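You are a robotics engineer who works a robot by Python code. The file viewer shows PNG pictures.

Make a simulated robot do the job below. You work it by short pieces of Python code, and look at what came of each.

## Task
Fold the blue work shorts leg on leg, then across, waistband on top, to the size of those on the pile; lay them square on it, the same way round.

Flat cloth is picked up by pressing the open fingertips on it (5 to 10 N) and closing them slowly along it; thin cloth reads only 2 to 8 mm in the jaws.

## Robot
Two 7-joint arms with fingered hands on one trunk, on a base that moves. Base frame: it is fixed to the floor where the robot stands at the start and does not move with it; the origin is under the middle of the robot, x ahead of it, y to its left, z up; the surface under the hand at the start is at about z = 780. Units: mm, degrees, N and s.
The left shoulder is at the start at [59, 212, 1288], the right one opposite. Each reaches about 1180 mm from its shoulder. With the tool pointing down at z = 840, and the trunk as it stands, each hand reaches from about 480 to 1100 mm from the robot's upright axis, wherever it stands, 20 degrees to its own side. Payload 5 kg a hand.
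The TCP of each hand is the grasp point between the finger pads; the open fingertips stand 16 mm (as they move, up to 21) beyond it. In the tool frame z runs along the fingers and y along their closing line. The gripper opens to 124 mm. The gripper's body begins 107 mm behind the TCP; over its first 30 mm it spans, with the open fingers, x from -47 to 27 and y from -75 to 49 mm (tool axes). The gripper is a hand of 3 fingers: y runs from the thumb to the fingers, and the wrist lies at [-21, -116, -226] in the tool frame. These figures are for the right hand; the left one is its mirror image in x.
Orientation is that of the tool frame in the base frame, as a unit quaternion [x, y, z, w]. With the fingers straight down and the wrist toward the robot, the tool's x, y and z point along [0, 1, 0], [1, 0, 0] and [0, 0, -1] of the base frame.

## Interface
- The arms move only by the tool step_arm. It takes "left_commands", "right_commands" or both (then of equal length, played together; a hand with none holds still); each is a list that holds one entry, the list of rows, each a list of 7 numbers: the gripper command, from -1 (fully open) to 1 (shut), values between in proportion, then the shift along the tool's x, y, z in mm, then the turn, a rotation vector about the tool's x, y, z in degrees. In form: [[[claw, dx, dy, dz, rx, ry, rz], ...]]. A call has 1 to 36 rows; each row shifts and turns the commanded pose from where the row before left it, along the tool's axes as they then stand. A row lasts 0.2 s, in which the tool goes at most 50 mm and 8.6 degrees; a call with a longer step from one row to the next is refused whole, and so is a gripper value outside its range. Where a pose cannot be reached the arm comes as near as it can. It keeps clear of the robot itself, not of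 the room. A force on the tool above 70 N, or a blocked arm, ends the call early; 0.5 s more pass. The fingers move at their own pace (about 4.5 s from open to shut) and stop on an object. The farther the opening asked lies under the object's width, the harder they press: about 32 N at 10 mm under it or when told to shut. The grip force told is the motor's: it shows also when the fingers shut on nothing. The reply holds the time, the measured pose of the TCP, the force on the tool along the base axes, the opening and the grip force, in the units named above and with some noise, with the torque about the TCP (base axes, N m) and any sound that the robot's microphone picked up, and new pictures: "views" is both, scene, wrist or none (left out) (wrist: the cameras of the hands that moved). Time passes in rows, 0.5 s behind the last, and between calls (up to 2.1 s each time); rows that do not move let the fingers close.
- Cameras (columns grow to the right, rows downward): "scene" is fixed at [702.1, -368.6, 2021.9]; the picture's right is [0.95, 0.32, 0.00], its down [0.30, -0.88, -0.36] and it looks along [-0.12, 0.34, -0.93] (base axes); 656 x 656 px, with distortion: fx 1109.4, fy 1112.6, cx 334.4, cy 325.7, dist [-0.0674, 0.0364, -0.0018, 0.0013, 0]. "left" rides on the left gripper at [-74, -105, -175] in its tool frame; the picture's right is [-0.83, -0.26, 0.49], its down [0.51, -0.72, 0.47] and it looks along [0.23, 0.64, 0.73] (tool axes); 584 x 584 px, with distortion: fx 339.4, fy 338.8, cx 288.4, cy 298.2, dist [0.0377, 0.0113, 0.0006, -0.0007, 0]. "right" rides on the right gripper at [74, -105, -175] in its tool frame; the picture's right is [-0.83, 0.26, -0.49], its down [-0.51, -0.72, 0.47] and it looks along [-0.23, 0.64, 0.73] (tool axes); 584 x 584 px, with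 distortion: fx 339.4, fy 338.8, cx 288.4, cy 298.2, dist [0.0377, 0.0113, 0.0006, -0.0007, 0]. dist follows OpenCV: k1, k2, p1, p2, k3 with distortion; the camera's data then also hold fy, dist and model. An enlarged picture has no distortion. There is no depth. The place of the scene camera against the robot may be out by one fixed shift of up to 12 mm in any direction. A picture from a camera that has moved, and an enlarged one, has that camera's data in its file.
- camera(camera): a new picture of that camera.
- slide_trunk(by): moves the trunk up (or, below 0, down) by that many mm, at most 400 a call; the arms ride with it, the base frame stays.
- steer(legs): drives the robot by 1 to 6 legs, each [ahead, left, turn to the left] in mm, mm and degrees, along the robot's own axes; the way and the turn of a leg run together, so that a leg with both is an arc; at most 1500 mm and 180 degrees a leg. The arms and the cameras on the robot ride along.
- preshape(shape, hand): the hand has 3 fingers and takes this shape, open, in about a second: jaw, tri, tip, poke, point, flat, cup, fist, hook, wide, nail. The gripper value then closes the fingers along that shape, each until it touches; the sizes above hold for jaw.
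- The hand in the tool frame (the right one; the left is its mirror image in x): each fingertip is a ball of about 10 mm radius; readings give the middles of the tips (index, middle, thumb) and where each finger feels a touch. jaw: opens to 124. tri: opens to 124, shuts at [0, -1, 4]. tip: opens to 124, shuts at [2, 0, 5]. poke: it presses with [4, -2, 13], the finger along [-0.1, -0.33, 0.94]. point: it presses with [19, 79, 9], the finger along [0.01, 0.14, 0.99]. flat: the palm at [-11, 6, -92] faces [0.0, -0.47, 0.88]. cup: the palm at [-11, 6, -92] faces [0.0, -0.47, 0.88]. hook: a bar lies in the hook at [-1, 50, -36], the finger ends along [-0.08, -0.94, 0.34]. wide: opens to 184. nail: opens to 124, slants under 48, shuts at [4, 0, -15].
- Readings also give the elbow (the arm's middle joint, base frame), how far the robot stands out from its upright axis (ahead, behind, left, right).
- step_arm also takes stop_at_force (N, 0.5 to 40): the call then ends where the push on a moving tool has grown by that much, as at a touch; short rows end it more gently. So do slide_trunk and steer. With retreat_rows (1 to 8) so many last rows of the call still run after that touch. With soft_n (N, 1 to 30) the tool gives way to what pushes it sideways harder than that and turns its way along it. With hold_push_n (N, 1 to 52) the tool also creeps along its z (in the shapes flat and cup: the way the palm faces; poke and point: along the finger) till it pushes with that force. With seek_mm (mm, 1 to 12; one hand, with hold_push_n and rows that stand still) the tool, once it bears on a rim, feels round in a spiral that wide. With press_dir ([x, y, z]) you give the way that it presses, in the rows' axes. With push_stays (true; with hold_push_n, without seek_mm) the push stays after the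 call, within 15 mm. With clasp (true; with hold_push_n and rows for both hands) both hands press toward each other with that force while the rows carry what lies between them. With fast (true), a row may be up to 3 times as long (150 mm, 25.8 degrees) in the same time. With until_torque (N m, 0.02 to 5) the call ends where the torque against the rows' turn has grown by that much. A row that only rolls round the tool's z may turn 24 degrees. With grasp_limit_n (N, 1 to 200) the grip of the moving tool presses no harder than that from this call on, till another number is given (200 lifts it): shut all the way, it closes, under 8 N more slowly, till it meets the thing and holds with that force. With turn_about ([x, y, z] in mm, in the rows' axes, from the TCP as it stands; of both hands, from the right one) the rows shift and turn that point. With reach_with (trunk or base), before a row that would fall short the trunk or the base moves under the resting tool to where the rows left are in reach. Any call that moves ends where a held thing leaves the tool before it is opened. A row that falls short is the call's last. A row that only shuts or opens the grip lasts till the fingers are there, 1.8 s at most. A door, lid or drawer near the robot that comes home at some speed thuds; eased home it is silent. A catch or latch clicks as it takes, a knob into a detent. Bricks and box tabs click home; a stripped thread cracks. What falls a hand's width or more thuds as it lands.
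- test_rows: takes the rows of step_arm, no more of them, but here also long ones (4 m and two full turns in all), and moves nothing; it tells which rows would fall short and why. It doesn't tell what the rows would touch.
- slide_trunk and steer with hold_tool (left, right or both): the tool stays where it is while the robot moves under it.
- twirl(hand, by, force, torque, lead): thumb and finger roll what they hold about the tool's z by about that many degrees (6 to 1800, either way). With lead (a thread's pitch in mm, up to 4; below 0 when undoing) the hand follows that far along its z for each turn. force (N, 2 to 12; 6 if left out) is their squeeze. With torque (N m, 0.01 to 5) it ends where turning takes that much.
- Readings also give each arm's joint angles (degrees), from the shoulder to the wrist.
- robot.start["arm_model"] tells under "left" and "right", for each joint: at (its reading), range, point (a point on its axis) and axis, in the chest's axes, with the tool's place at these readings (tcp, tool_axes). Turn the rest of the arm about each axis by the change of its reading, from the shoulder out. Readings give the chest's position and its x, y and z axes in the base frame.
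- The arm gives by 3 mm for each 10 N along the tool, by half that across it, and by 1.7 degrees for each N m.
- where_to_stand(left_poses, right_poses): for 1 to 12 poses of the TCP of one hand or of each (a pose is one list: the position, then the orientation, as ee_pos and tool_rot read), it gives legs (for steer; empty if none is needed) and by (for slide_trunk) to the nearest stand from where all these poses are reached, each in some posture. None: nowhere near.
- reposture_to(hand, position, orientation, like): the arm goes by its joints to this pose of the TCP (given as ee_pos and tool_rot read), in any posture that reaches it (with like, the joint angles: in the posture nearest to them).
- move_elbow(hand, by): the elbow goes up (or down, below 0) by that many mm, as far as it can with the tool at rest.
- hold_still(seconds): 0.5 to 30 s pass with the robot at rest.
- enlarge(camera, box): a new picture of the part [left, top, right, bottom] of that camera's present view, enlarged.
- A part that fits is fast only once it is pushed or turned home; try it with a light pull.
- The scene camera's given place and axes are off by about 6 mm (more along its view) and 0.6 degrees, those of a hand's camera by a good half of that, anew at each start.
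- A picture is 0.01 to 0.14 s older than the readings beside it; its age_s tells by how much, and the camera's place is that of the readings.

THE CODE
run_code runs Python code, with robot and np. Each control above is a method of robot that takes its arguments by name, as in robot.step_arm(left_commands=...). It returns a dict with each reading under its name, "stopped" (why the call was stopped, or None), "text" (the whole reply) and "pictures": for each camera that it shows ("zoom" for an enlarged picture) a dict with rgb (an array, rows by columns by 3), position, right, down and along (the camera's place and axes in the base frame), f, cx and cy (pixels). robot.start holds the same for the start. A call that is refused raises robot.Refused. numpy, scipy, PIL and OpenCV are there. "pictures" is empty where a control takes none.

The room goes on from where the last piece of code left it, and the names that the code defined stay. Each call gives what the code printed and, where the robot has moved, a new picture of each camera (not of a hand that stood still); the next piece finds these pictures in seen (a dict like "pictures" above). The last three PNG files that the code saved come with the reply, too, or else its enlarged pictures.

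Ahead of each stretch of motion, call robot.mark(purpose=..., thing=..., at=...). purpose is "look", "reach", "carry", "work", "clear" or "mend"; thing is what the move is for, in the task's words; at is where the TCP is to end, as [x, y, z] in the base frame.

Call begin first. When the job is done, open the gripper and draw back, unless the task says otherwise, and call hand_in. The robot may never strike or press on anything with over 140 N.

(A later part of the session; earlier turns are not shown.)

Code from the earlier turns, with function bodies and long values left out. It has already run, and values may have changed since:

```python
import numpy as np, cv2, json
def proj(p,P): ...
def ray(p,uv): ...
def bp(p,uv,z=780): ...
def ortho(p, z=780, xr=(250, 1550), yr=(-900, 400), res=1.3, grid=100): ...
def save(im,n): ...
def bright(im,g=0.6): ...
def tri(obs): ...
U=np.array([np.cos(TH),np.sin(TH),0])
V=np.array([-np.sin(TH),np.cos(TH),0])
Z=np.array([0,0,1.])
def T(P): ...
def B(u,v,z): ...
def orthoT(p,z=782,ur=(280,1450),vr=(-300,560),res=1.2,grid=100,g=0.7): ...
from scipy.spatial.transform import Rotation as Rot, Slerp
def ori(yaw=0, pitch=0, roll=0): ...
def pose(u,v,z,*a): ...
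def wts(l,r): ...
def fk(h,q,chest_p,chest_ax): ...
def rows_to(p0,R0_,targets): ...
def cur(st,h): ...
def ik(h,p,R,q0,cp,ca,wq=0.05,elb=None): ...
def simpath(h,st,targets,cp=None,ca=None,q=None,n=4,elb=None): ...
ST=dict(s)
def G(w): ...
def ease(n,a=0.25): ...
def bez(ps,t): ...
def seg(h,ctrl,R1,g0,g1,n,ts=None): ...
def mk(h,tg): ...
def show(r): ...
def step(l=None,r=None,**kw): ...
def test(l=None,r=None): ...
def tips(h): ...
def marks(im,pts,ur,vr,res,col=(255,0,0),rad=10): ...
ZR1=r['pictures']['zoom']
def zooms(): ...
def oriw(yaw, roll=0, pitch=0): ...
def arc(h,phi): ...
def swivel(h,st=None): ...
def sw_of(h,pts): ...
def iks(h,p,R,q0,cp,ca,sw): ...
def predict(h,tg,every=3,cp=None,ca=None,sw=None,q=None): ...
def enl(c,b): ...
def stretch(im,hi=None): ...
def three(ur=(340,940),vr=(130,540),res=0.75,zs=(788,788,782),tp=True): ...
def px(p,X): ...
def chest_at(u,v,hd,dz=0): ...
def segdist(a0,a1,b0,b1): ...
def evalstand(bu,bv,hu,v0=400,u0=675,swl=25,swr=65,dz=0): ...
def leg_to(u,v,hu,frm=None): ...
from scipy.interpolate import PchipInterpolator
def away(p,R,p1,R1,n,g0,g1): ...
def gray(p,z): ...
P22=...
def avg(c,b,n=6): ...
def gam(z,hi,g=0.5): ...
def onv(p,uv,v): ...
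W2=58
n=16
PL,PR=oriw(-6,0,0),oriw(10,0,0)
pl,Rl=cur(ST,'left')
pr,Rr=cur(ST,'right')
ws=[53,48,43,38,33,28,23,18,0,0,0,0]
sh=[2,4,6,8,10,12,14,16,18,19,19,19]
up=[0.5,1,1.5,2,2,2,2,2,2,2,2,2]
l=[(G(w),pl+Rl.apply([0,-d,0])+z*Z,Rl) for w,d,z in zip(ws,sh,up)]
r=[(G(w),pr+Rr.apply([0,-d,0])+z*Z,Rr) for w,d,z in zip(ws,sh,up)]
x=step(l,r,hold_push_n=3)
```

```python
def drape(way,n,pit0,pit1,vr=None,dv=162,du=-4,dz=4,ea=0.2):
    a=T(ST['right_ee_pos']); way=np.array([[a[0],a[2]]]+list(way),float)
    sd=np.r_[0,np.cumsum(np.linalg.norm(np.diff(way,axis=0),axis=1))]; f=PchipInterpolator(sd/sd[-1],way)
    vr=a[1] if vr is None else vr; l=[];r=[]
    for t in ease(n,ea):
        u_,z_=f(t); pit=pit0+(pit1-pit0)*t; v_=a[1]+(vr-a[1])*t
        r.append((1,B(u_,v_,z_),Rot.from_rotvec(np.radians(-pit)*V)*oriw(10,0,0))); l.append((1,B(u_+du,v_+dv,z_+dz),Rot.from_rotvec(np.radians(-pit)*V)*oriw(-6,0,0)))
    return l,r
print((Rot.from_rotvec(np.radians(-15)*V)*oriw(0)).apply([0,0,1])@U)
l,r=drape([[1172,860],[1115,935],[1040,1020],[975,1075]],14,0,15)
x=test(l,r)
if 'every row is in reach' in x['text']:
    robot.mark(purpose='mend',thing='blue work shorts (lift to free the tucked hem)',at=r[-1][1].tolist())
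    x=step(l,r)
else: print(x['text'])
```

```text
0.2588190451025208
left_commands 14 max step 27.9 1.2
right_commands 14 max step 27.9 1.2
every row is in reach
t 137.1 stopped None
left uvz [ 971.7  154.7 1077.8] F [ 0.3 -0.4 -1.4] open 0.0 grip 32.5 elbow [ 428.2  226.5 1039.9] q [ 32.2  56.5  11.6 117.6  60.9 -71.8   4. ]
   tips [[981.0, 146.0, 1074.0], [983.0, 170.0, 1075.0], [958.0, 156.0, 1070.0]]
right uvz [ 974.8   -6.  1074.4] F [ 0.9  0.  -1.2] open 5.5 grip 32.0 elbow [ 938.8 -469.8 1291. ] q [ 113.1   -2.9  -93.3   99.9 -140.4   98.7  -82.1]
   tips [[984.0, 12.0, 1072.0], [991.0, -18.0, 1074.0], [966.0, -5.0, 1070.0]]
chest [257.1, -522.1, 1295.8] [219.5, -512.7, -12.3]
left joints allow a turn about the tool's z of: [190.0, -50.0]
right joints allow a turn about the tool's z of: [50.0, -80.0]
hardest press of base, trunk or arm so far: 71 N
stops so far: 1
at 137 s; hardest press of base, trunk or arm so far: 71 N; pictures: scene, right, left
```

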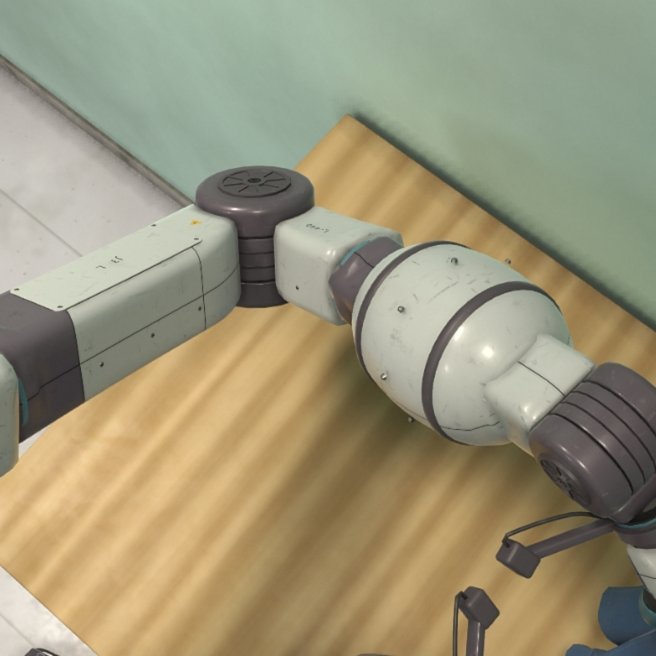

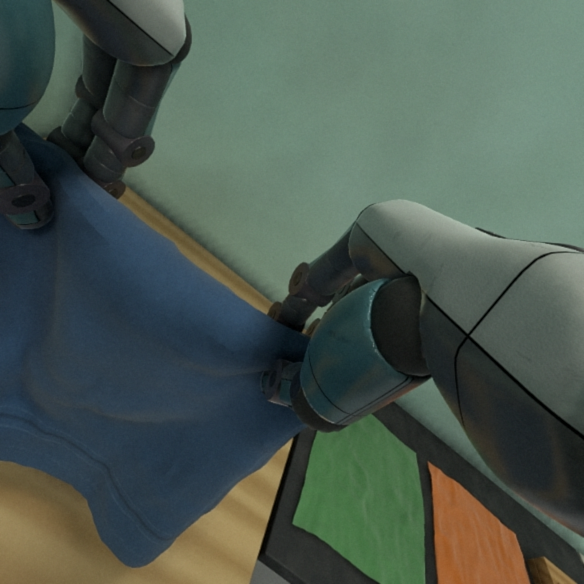

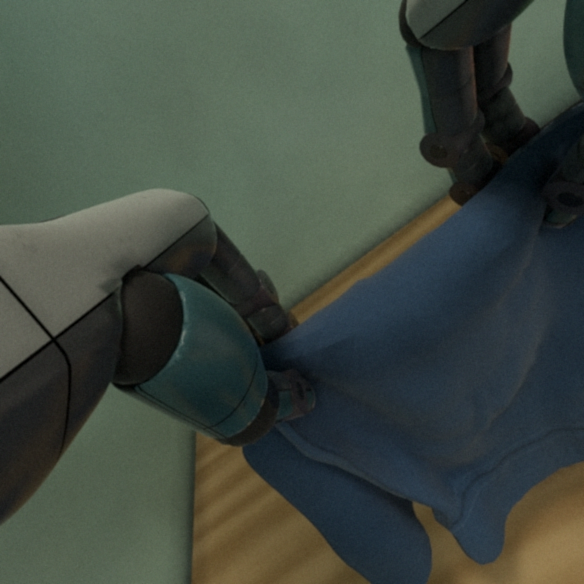

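```python
B1=avg('left',[220,364,440,584],2); B2=avg('scene',[536,536,656,656],2)
save(gam(B1,90,0.8),'z1.png'); save(gam(B2,160,0.8),'z2.png')
for uu,vv,pit in ((740,80,18),(700,120,20)):
    l,r=drape([[uu,1075]],4,15,pit,vr=vv); print(uu); x=test(l,r); print(x['text'][:400])
```

```text
740
left_commands 4 max step 70.4 1.2
right_commands 4 max step 70.4 0.9
right hand would fall short: row 4 (row 4: joint 2, 6 at its end (1 is at the shoulder); short by 24.0 mm and 0.0 degrees; no clear posture reaches the last pose from here; it does with the base 0.0 mm ahead and 100.0 to the left; it does with the tool turned by [3.0, 15.0, -1.0] degrees about the base axes; with reach_with the robot looks for a place from which the rows are in reach)
right hand would fall short: row 4 (row 4: joint 2, 6 at its end (1 is at the shoulder); short by 24.0 mm and 0.0 degrees; no clear posture reaches the last pose from here; it does with the base 0.0 mm ahead and 100.0 to the left; it does with the tool turned by [3.0, 15.0, -1.0] degrees about the base axes; with reach_with the robot looks for a place from which the rows are in reach)
left fingert
700
left_commands 4 max step 85.1 1.6
right_commands 4 max step 85.1 1.4
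right hand would fall short: row 3, 4 (row 3: joint 2, 6 at its end (1 is at the shoulder); short by 21.0 mm and 0.0 degrees; no clear posture reaches the last pose from here; it does with the base -71.0 mm ahead and 71.0 to the left; it does with the tool turned by [24.0, 17.0, 6.0] degrees about the base axes; with reach_with the robot looks for a place from which the rows are in reach)
right hand would fall short: row 3, 4 (row 3: joint 2, 6 at its end (1 is at the shoulder); short by 21.0 mm and 0.0 degrees; no clear posture reaches the last pose from here; it does with the base -71.0 mm ahead and 71.0 to the left; it does with the tool turned by [24.0, 17.0, 6.0] degrees about the base axes; with reach_with the robot looks for a place from which the rows are in reach)
left fin
at 140 s; hardest press of base, trunk or arm so far: 71 N; pictures: scene, right, z1.png, z2.png
```

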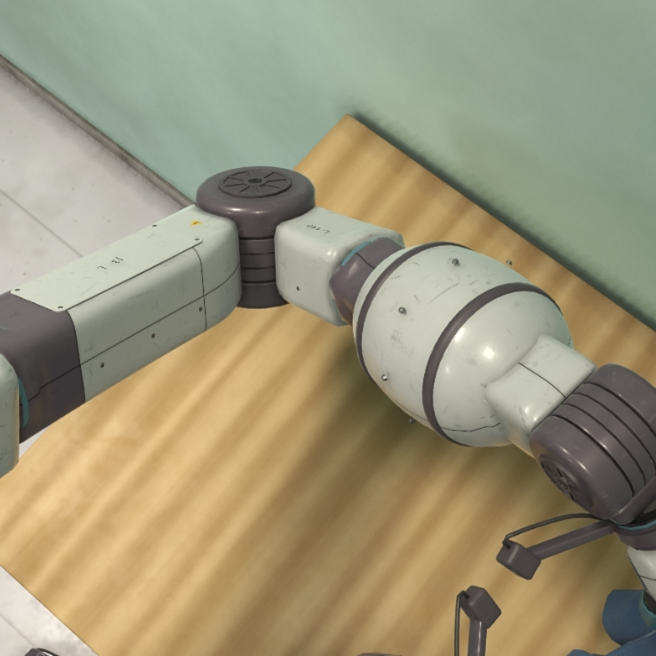

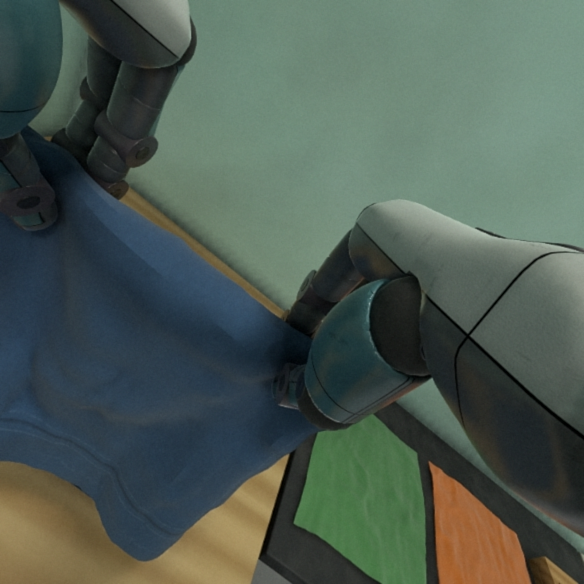

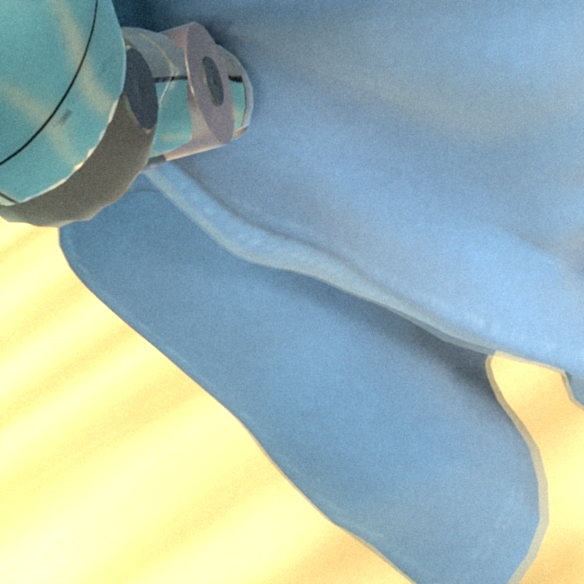

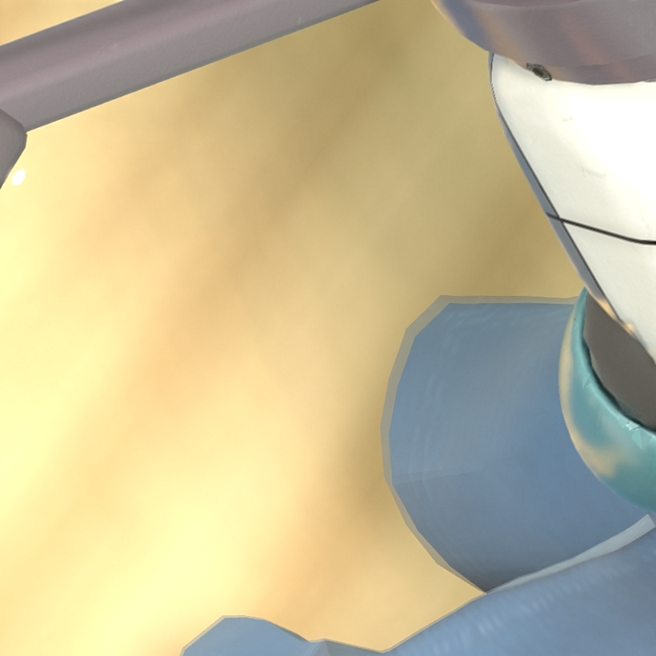

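```python
l,r=drape([[915,1068],[868,1045],[858,1018],[885,996],[935,969],[1000,962],[1050,953],[1110,902],[1160,860],[1187,836]],36,15,-14,vr=-7,ea=0.1)
# keep the hands pitched forward while they are close to the body
ts=ease(36,0.1)
for k,t in enumerate(ts):
    pit=np.interp(t,[0,0.25,0.45,1],[15,20,15,-14]); Q=Rot.from_rotvec(np.radians(-pit)*V)
    l[k]=(1,l[k][1],Q*oriw(-6,0,0)); r[k]=(1,r[k][1],Q*oriw(10,0,0))
x=test(l,r)
if 'every row is in reach' in x['text']:
    robot.mark(purpose='carry',thing='blue work shorts (lay on the pile)',at=r[-1][1].tolist())
    x=step(l,r)
    P25={k:robot.camera(camera=k)['pictures'][k] for k in ('left','right')}
    ur=(1000,1290);vr=(-110,270)
    save(np.hstack([orthoT(P25['left'],828,ur,vr,0.55,50),orthoT(P25['right'],822,ur,vr,0.55,50)]),'a.png')
else: print(x['text'])
```

```text
left_commands 36 max step 18.2 1.6
right_commands 36 max step 18.2 1.6
every row is in reach
t 148.6 stopped None
left uvz [1184.7  153.2  841.7] F [-0.7 -3.3  0.2] open 0.0 grip 31.9 elbow [ 696.9  104.5 1032. ] q [ 69.3  31.9 -21.7  60.4  45.4 -78.4 -13.7]
   tips [[1192.0, 146.0, 835.0], [1192.0, 167.0, 835.0], [1169.0, 155.0, 841.0]]
right uvz [1186.4   -5.9  837. ] F [-1.3  3.3  0.5] open 0.4 grip 31.9 elbow [ 899.5 -415.2 1160.1] q [  96.   -10.2  -88.6   42.2 -122.7   65.8 -121.5]
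   tips [[1193.0, 3.0, 831.0], [1200.0, -19.0, 828.0], [1177.0, -12.0, 837.0]]
chest [256.2, -522.4, 1297.3] [219.5, -512.8, -12.3]
left joints allow a turn about the tool's z of: [40.0, -40.0]
right joints allow a turn about the tool's z of: [30.0, -30.0]
hardest press of base, trunk or arm so far: 71 N
stops so far: 1
at 149 s; hardest press of base, trunk or arm so far: 71 N; pictures: scene, right, left, a.png
```

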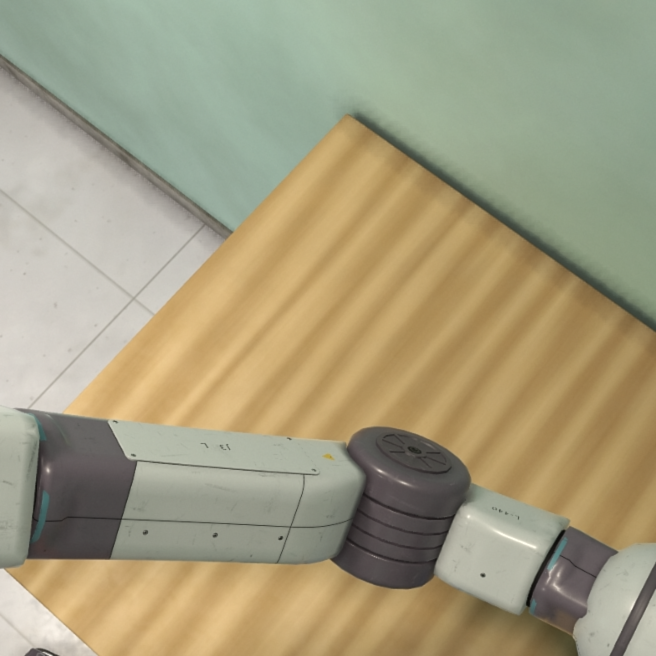

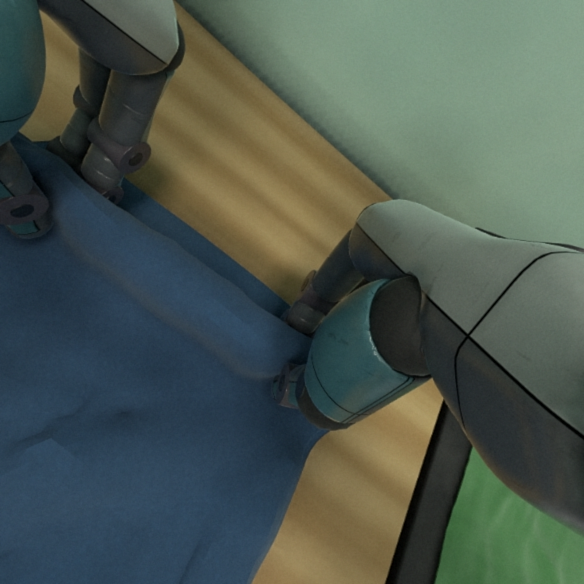

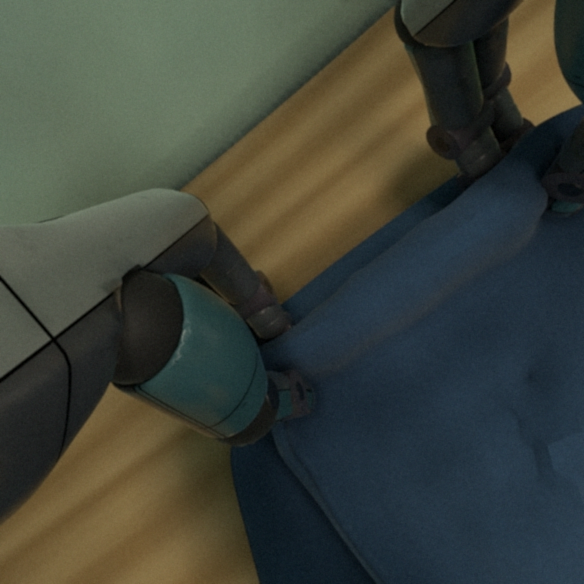

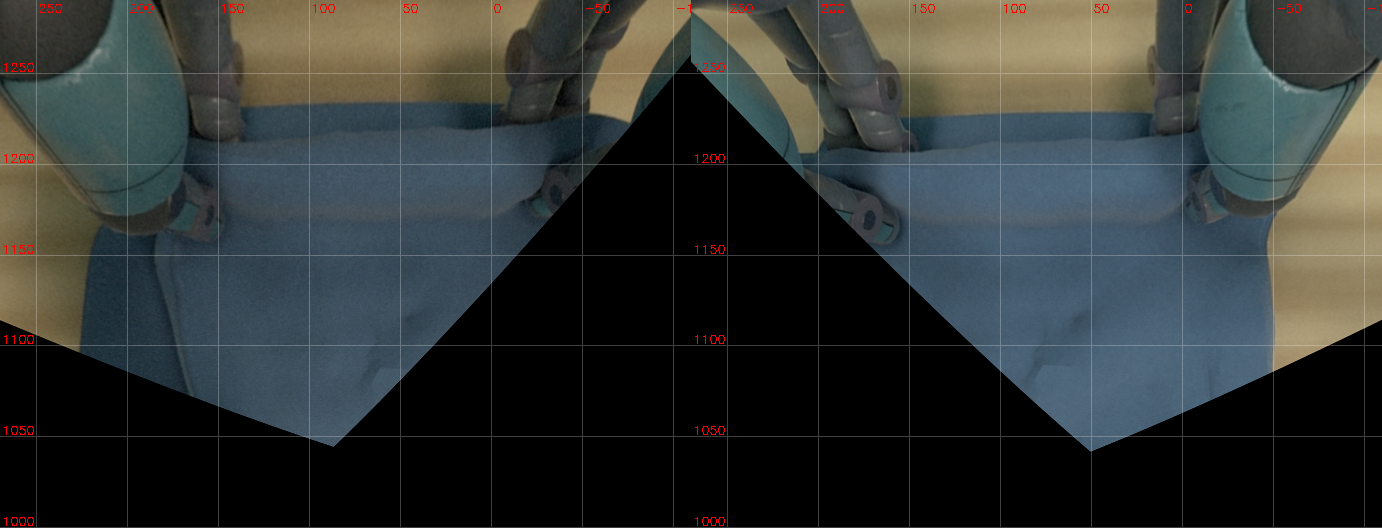

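```python
pl,Rl=cur(ST,'left'); pr,Rr=cur(ST,'right')
l=[];r=[]
for w,d,z in zip([12,20,28,36,44,50,52,52,52,52],[2,5,8,11,14,17,20,23,26,27],[0,1,2,3,4,6,8,11,16,23]):
    l.append((G(w),pl+d*U+z*Z,Rl)); r.append((G(w),pr+d*U+z*Z,Rr))
def away2(p,R,ctrl,R1,n,g0,g1):
    sl=Slerp([0,1],Rot.concatenate([R,R1]))
    return [(g0+(g1-g0)*max(0,(k-2))/(n-3),bez([p]+ctrl,t),sl(min(1,t))) for k,t in enumerate(ease(n))]
n=20
l2=away2(l[-1][1],Rl,[l[-1][1]+150*Z-10*U,B(950,290,1040),B(820,305,872)],oriw(0,0,28),n,G(52),-1)
r2=away2(r[-1][1],Rr,[r[-1][1]+120*Z-15*U,B(1100,-170,1000),B(1000,-235,985)],oriw(38,0,0),n,G(52),-1)
x=test(l+l2,r+r2); m=predict('left',l2,7,sw=45)
if 'every row is in reach' in x['text'] and m<470:
    robot.mark(purpose='clear',thing='blue work shorts (let go on the pile)',at=l2[-1][1].tolist())
    x=step(l+l2,r+r2)
    P26={k:robot.camera(camera=k)['pictures'][k] for k in ('left','right')}
    A1=avg('left',[335,185,445,295],3); b=avg('right',[30,70,300,320],2)
    save(np.hstack([gam(A1,100,0.6),gam(b,150,0.9)]),'z1.png')
    ur=(920,1280);vr=(-100,280)
    save(orthoT(P26['right'],826,ur,vr,0.6,50),'a.png')
else: print(x['text'])
```

```text
left_commands 30 max step 36.2 2.6
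right_commands 30 max step 25.0 1.9
every row is in reach
left [1211.   153.3  871.5] e 0.0 sw 45 elb [ 717.1  115.5 1071.4] wr [1151.7  188.4 1116.4] q4,6 [ 56.1 -75.9] maxv 258
left [1116.3  197.9  977.6] e 0.0 sw 45 elb [ 582.9  187.8 1038.8] wr [ 994.   229.9 1198.4] q4,6 [ 86.5 -75.2] maxv 300
left [907.3 284.2 948.8] e 0.0 sw 45 elb [337.5 158.5 962. ] wr [ 722.2  309.6 1121.4] q4,6 [106.9 -60.1] maxv 380
left [820. 305. 872.] e 0.0 sw 45 elb [254.5  82.  922.7] wr [ 611.9  326.3 1016.7] q4,6 [105.9 -50.9] maxv 396
t 155.6 stopped None
left uvz [820.4 305.6 873.4] F [ 0.2 -0.2  0.1] open 117.0 grip 0.0 elbow [264.   74.5 914. ] q [  2.5  32.6  41.6 105.9  77.6 -53.1 -41. ]
   tips [[884.0, 295.0, 903.0], [885.0, 321.0, 902.0], [757.0, 306.0, 838.0]]
right uvz [1001.5 -236.4  984. ] F [ 0.2 -0.2 -0.2] open 116.6 grip 0.1 elbow [ 922.3 -767.5 1221.2] q [ 103.    33.2  -90.2  118.9 -131.9   69.8 -117.2]
   tips [[1052.0, -185.0, 980.0], [1067.0, -206.0, 979.0], [946.0, -279.0, 981.0]]
chest [256.2, -522.5, 1297.3] [219.5, -512.8, -12.3]
left joints allow a turn about the tool's z of: [170.0, -300.0]
right joints allow a turn about the tool's z of: [310.0, -40.0]
hardest press of base, trunk or arm so far: 71 N
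stops so far: 1
at 156 s; hardest press of base, trunk or arm so far: 71 N; pictures: scene, right, left, z1.png, a.png
```

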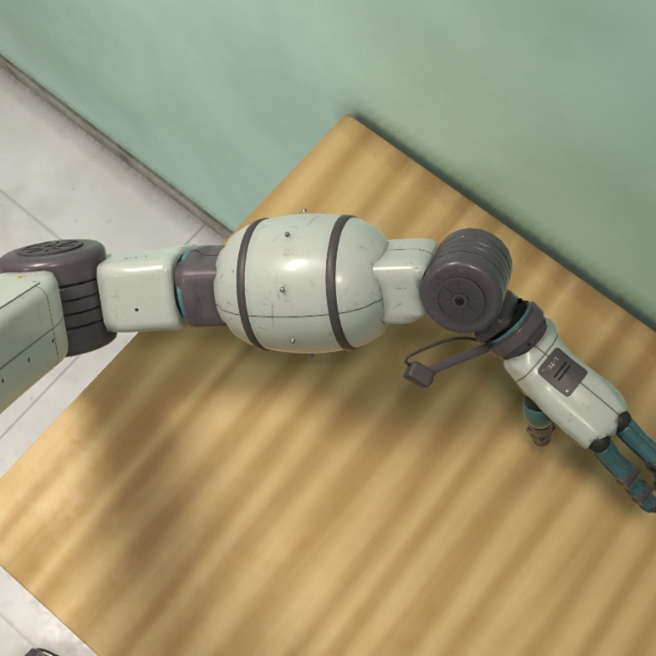

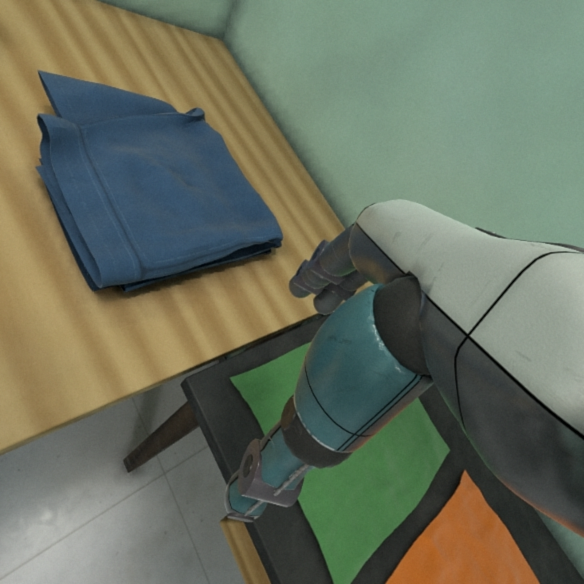

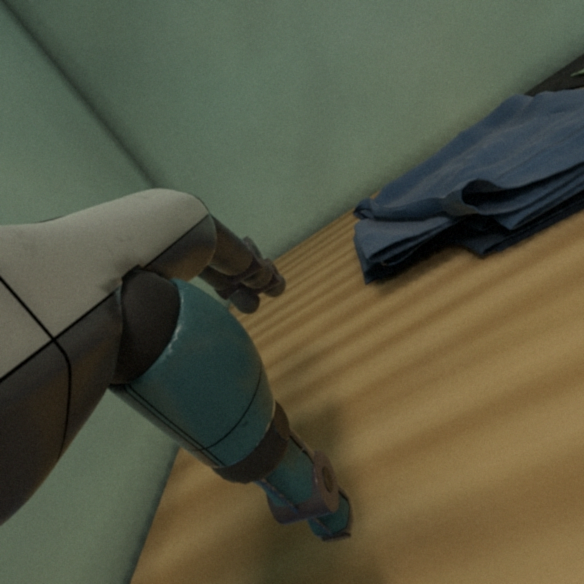

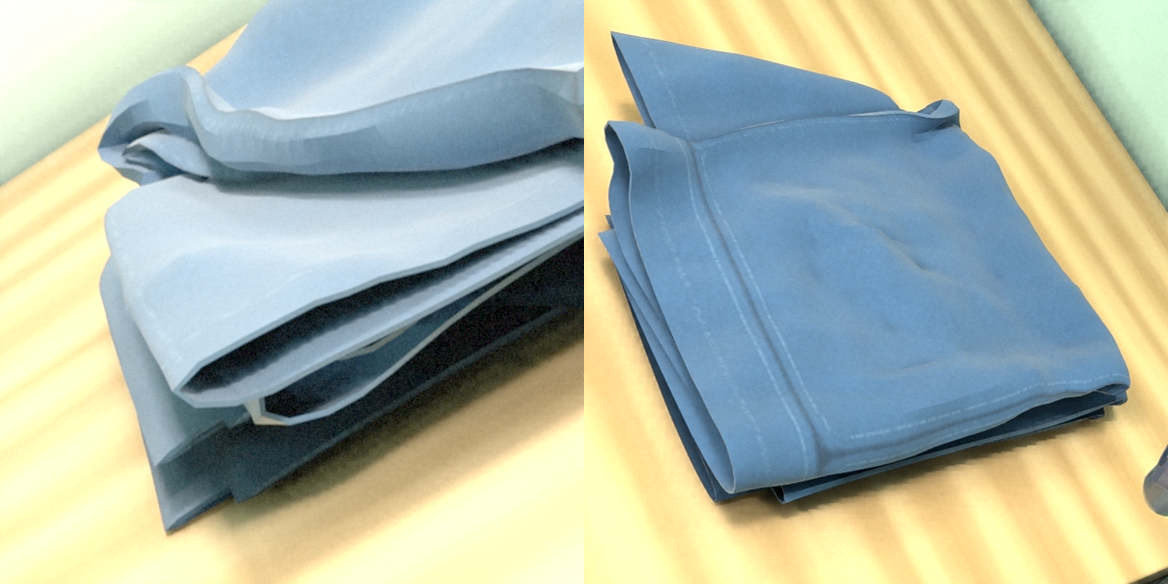

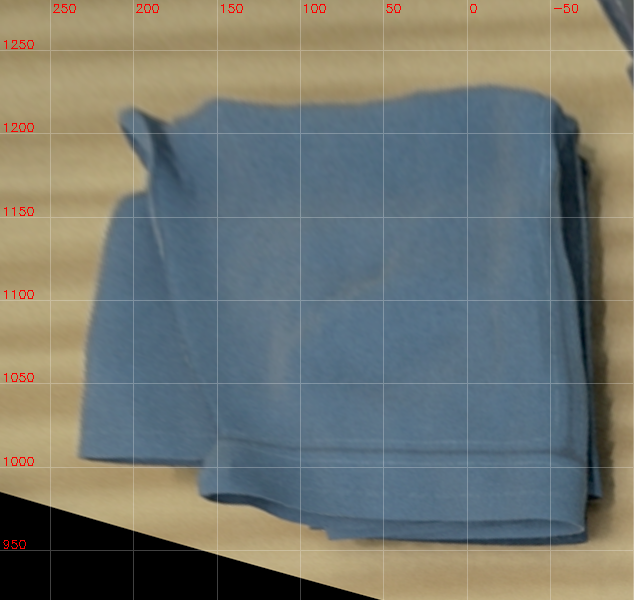

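```python
A2=avg('left',[420,90,584,270],3); save(gam(A2,100,0.6),'z1.png')
Rz=b
print('waist right',onv(Rz,(150,492),-58),'fold right',onv(Rz,(545,385),-55),'pile near right',onv(Rz,(198,502),-57),'pile far right',onv(Rz,(543,400),-55))
X,er=tri([(A1,(178,391)),(Rz,(28,32))]); print('hem corner',T(X),er)
print('pile bottom corner now/before',T(bp(Rz,[[134,502]],776)),T(bp(ZR1,[[427,430]],774)))
```

```text
waist right [970.7 -58.  802.4] fold right [1219.1  -55.   825.6] pile near right [997.  -57.  777.8] pile far right [1230.5  -55.   805.4]
hem corner [1003.7  223.6  832.4] [0.2, 0.2]
pile bottom corner now/before [[969.  -47.9 776. ]] [[964.9 -47.7 774. ]]
at 158 s; hardest press of base, trunk or arm so far: 71 N; pictures: z1.png
```

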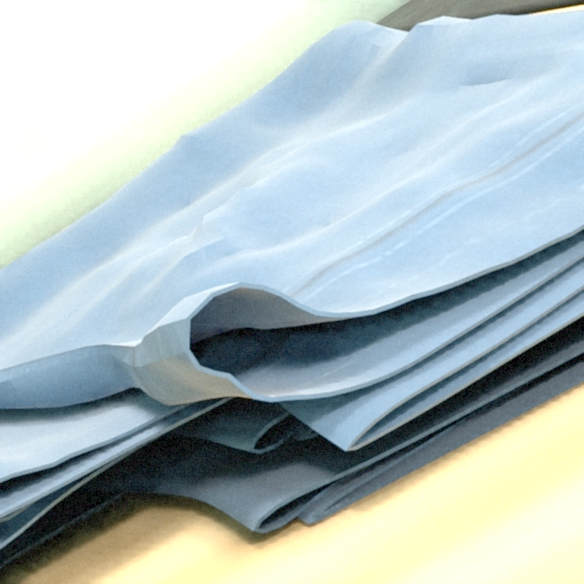

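```python
now=robot.camera(camera='right')['pictures']['right']
ur=(930,1270);vr=(-110,30)
ims=[orthoT(p,790,ur,vr,0.4,50,0.55) for p in (P22['right'],now)]
save(np.hstack(ims),'a.png')
c=avg('right',[70,225,170,315],3); d=avg('right',[200,200,300,290],3)
save(np.hstack([gam(c,130,0.6),gam(d,130,0.6)]),'z1.png')
```

```text
at 161 s; hardest press of base, trunk or arm so far: 71 N; pictures: a.png, z1.png
```

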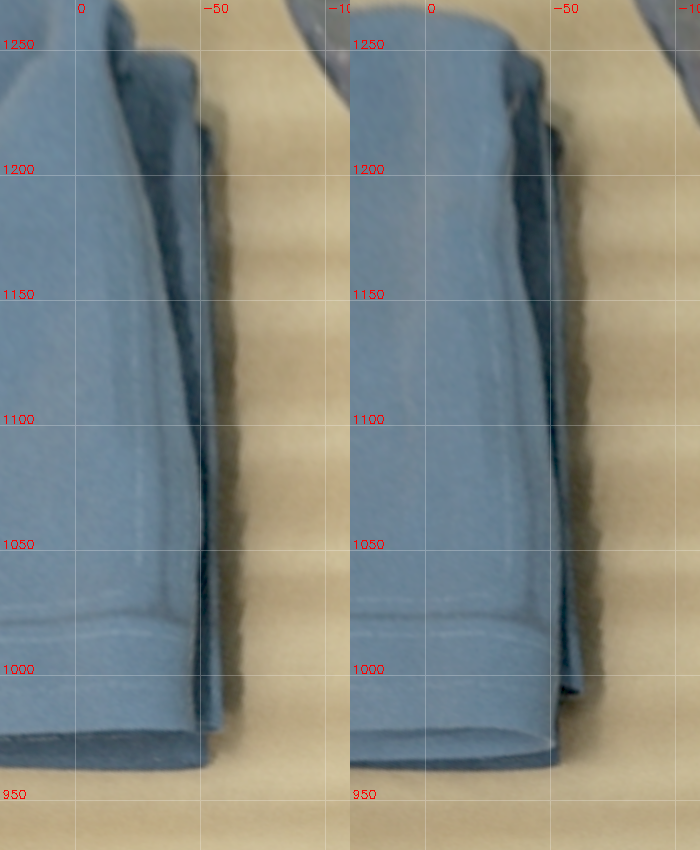

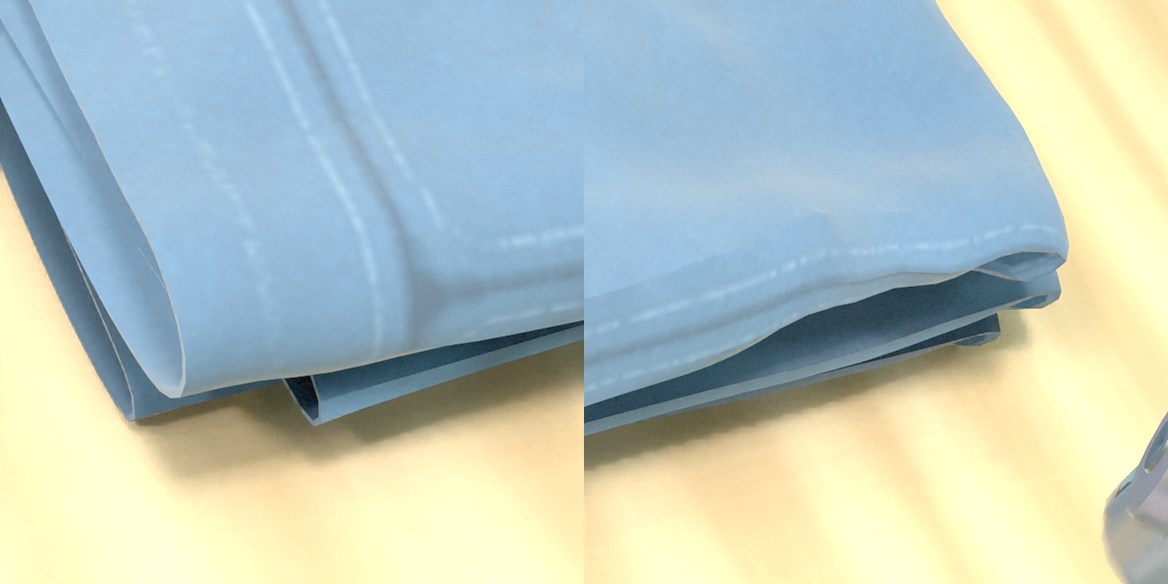

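Request:
hand_in()

```text
Handed in.
```

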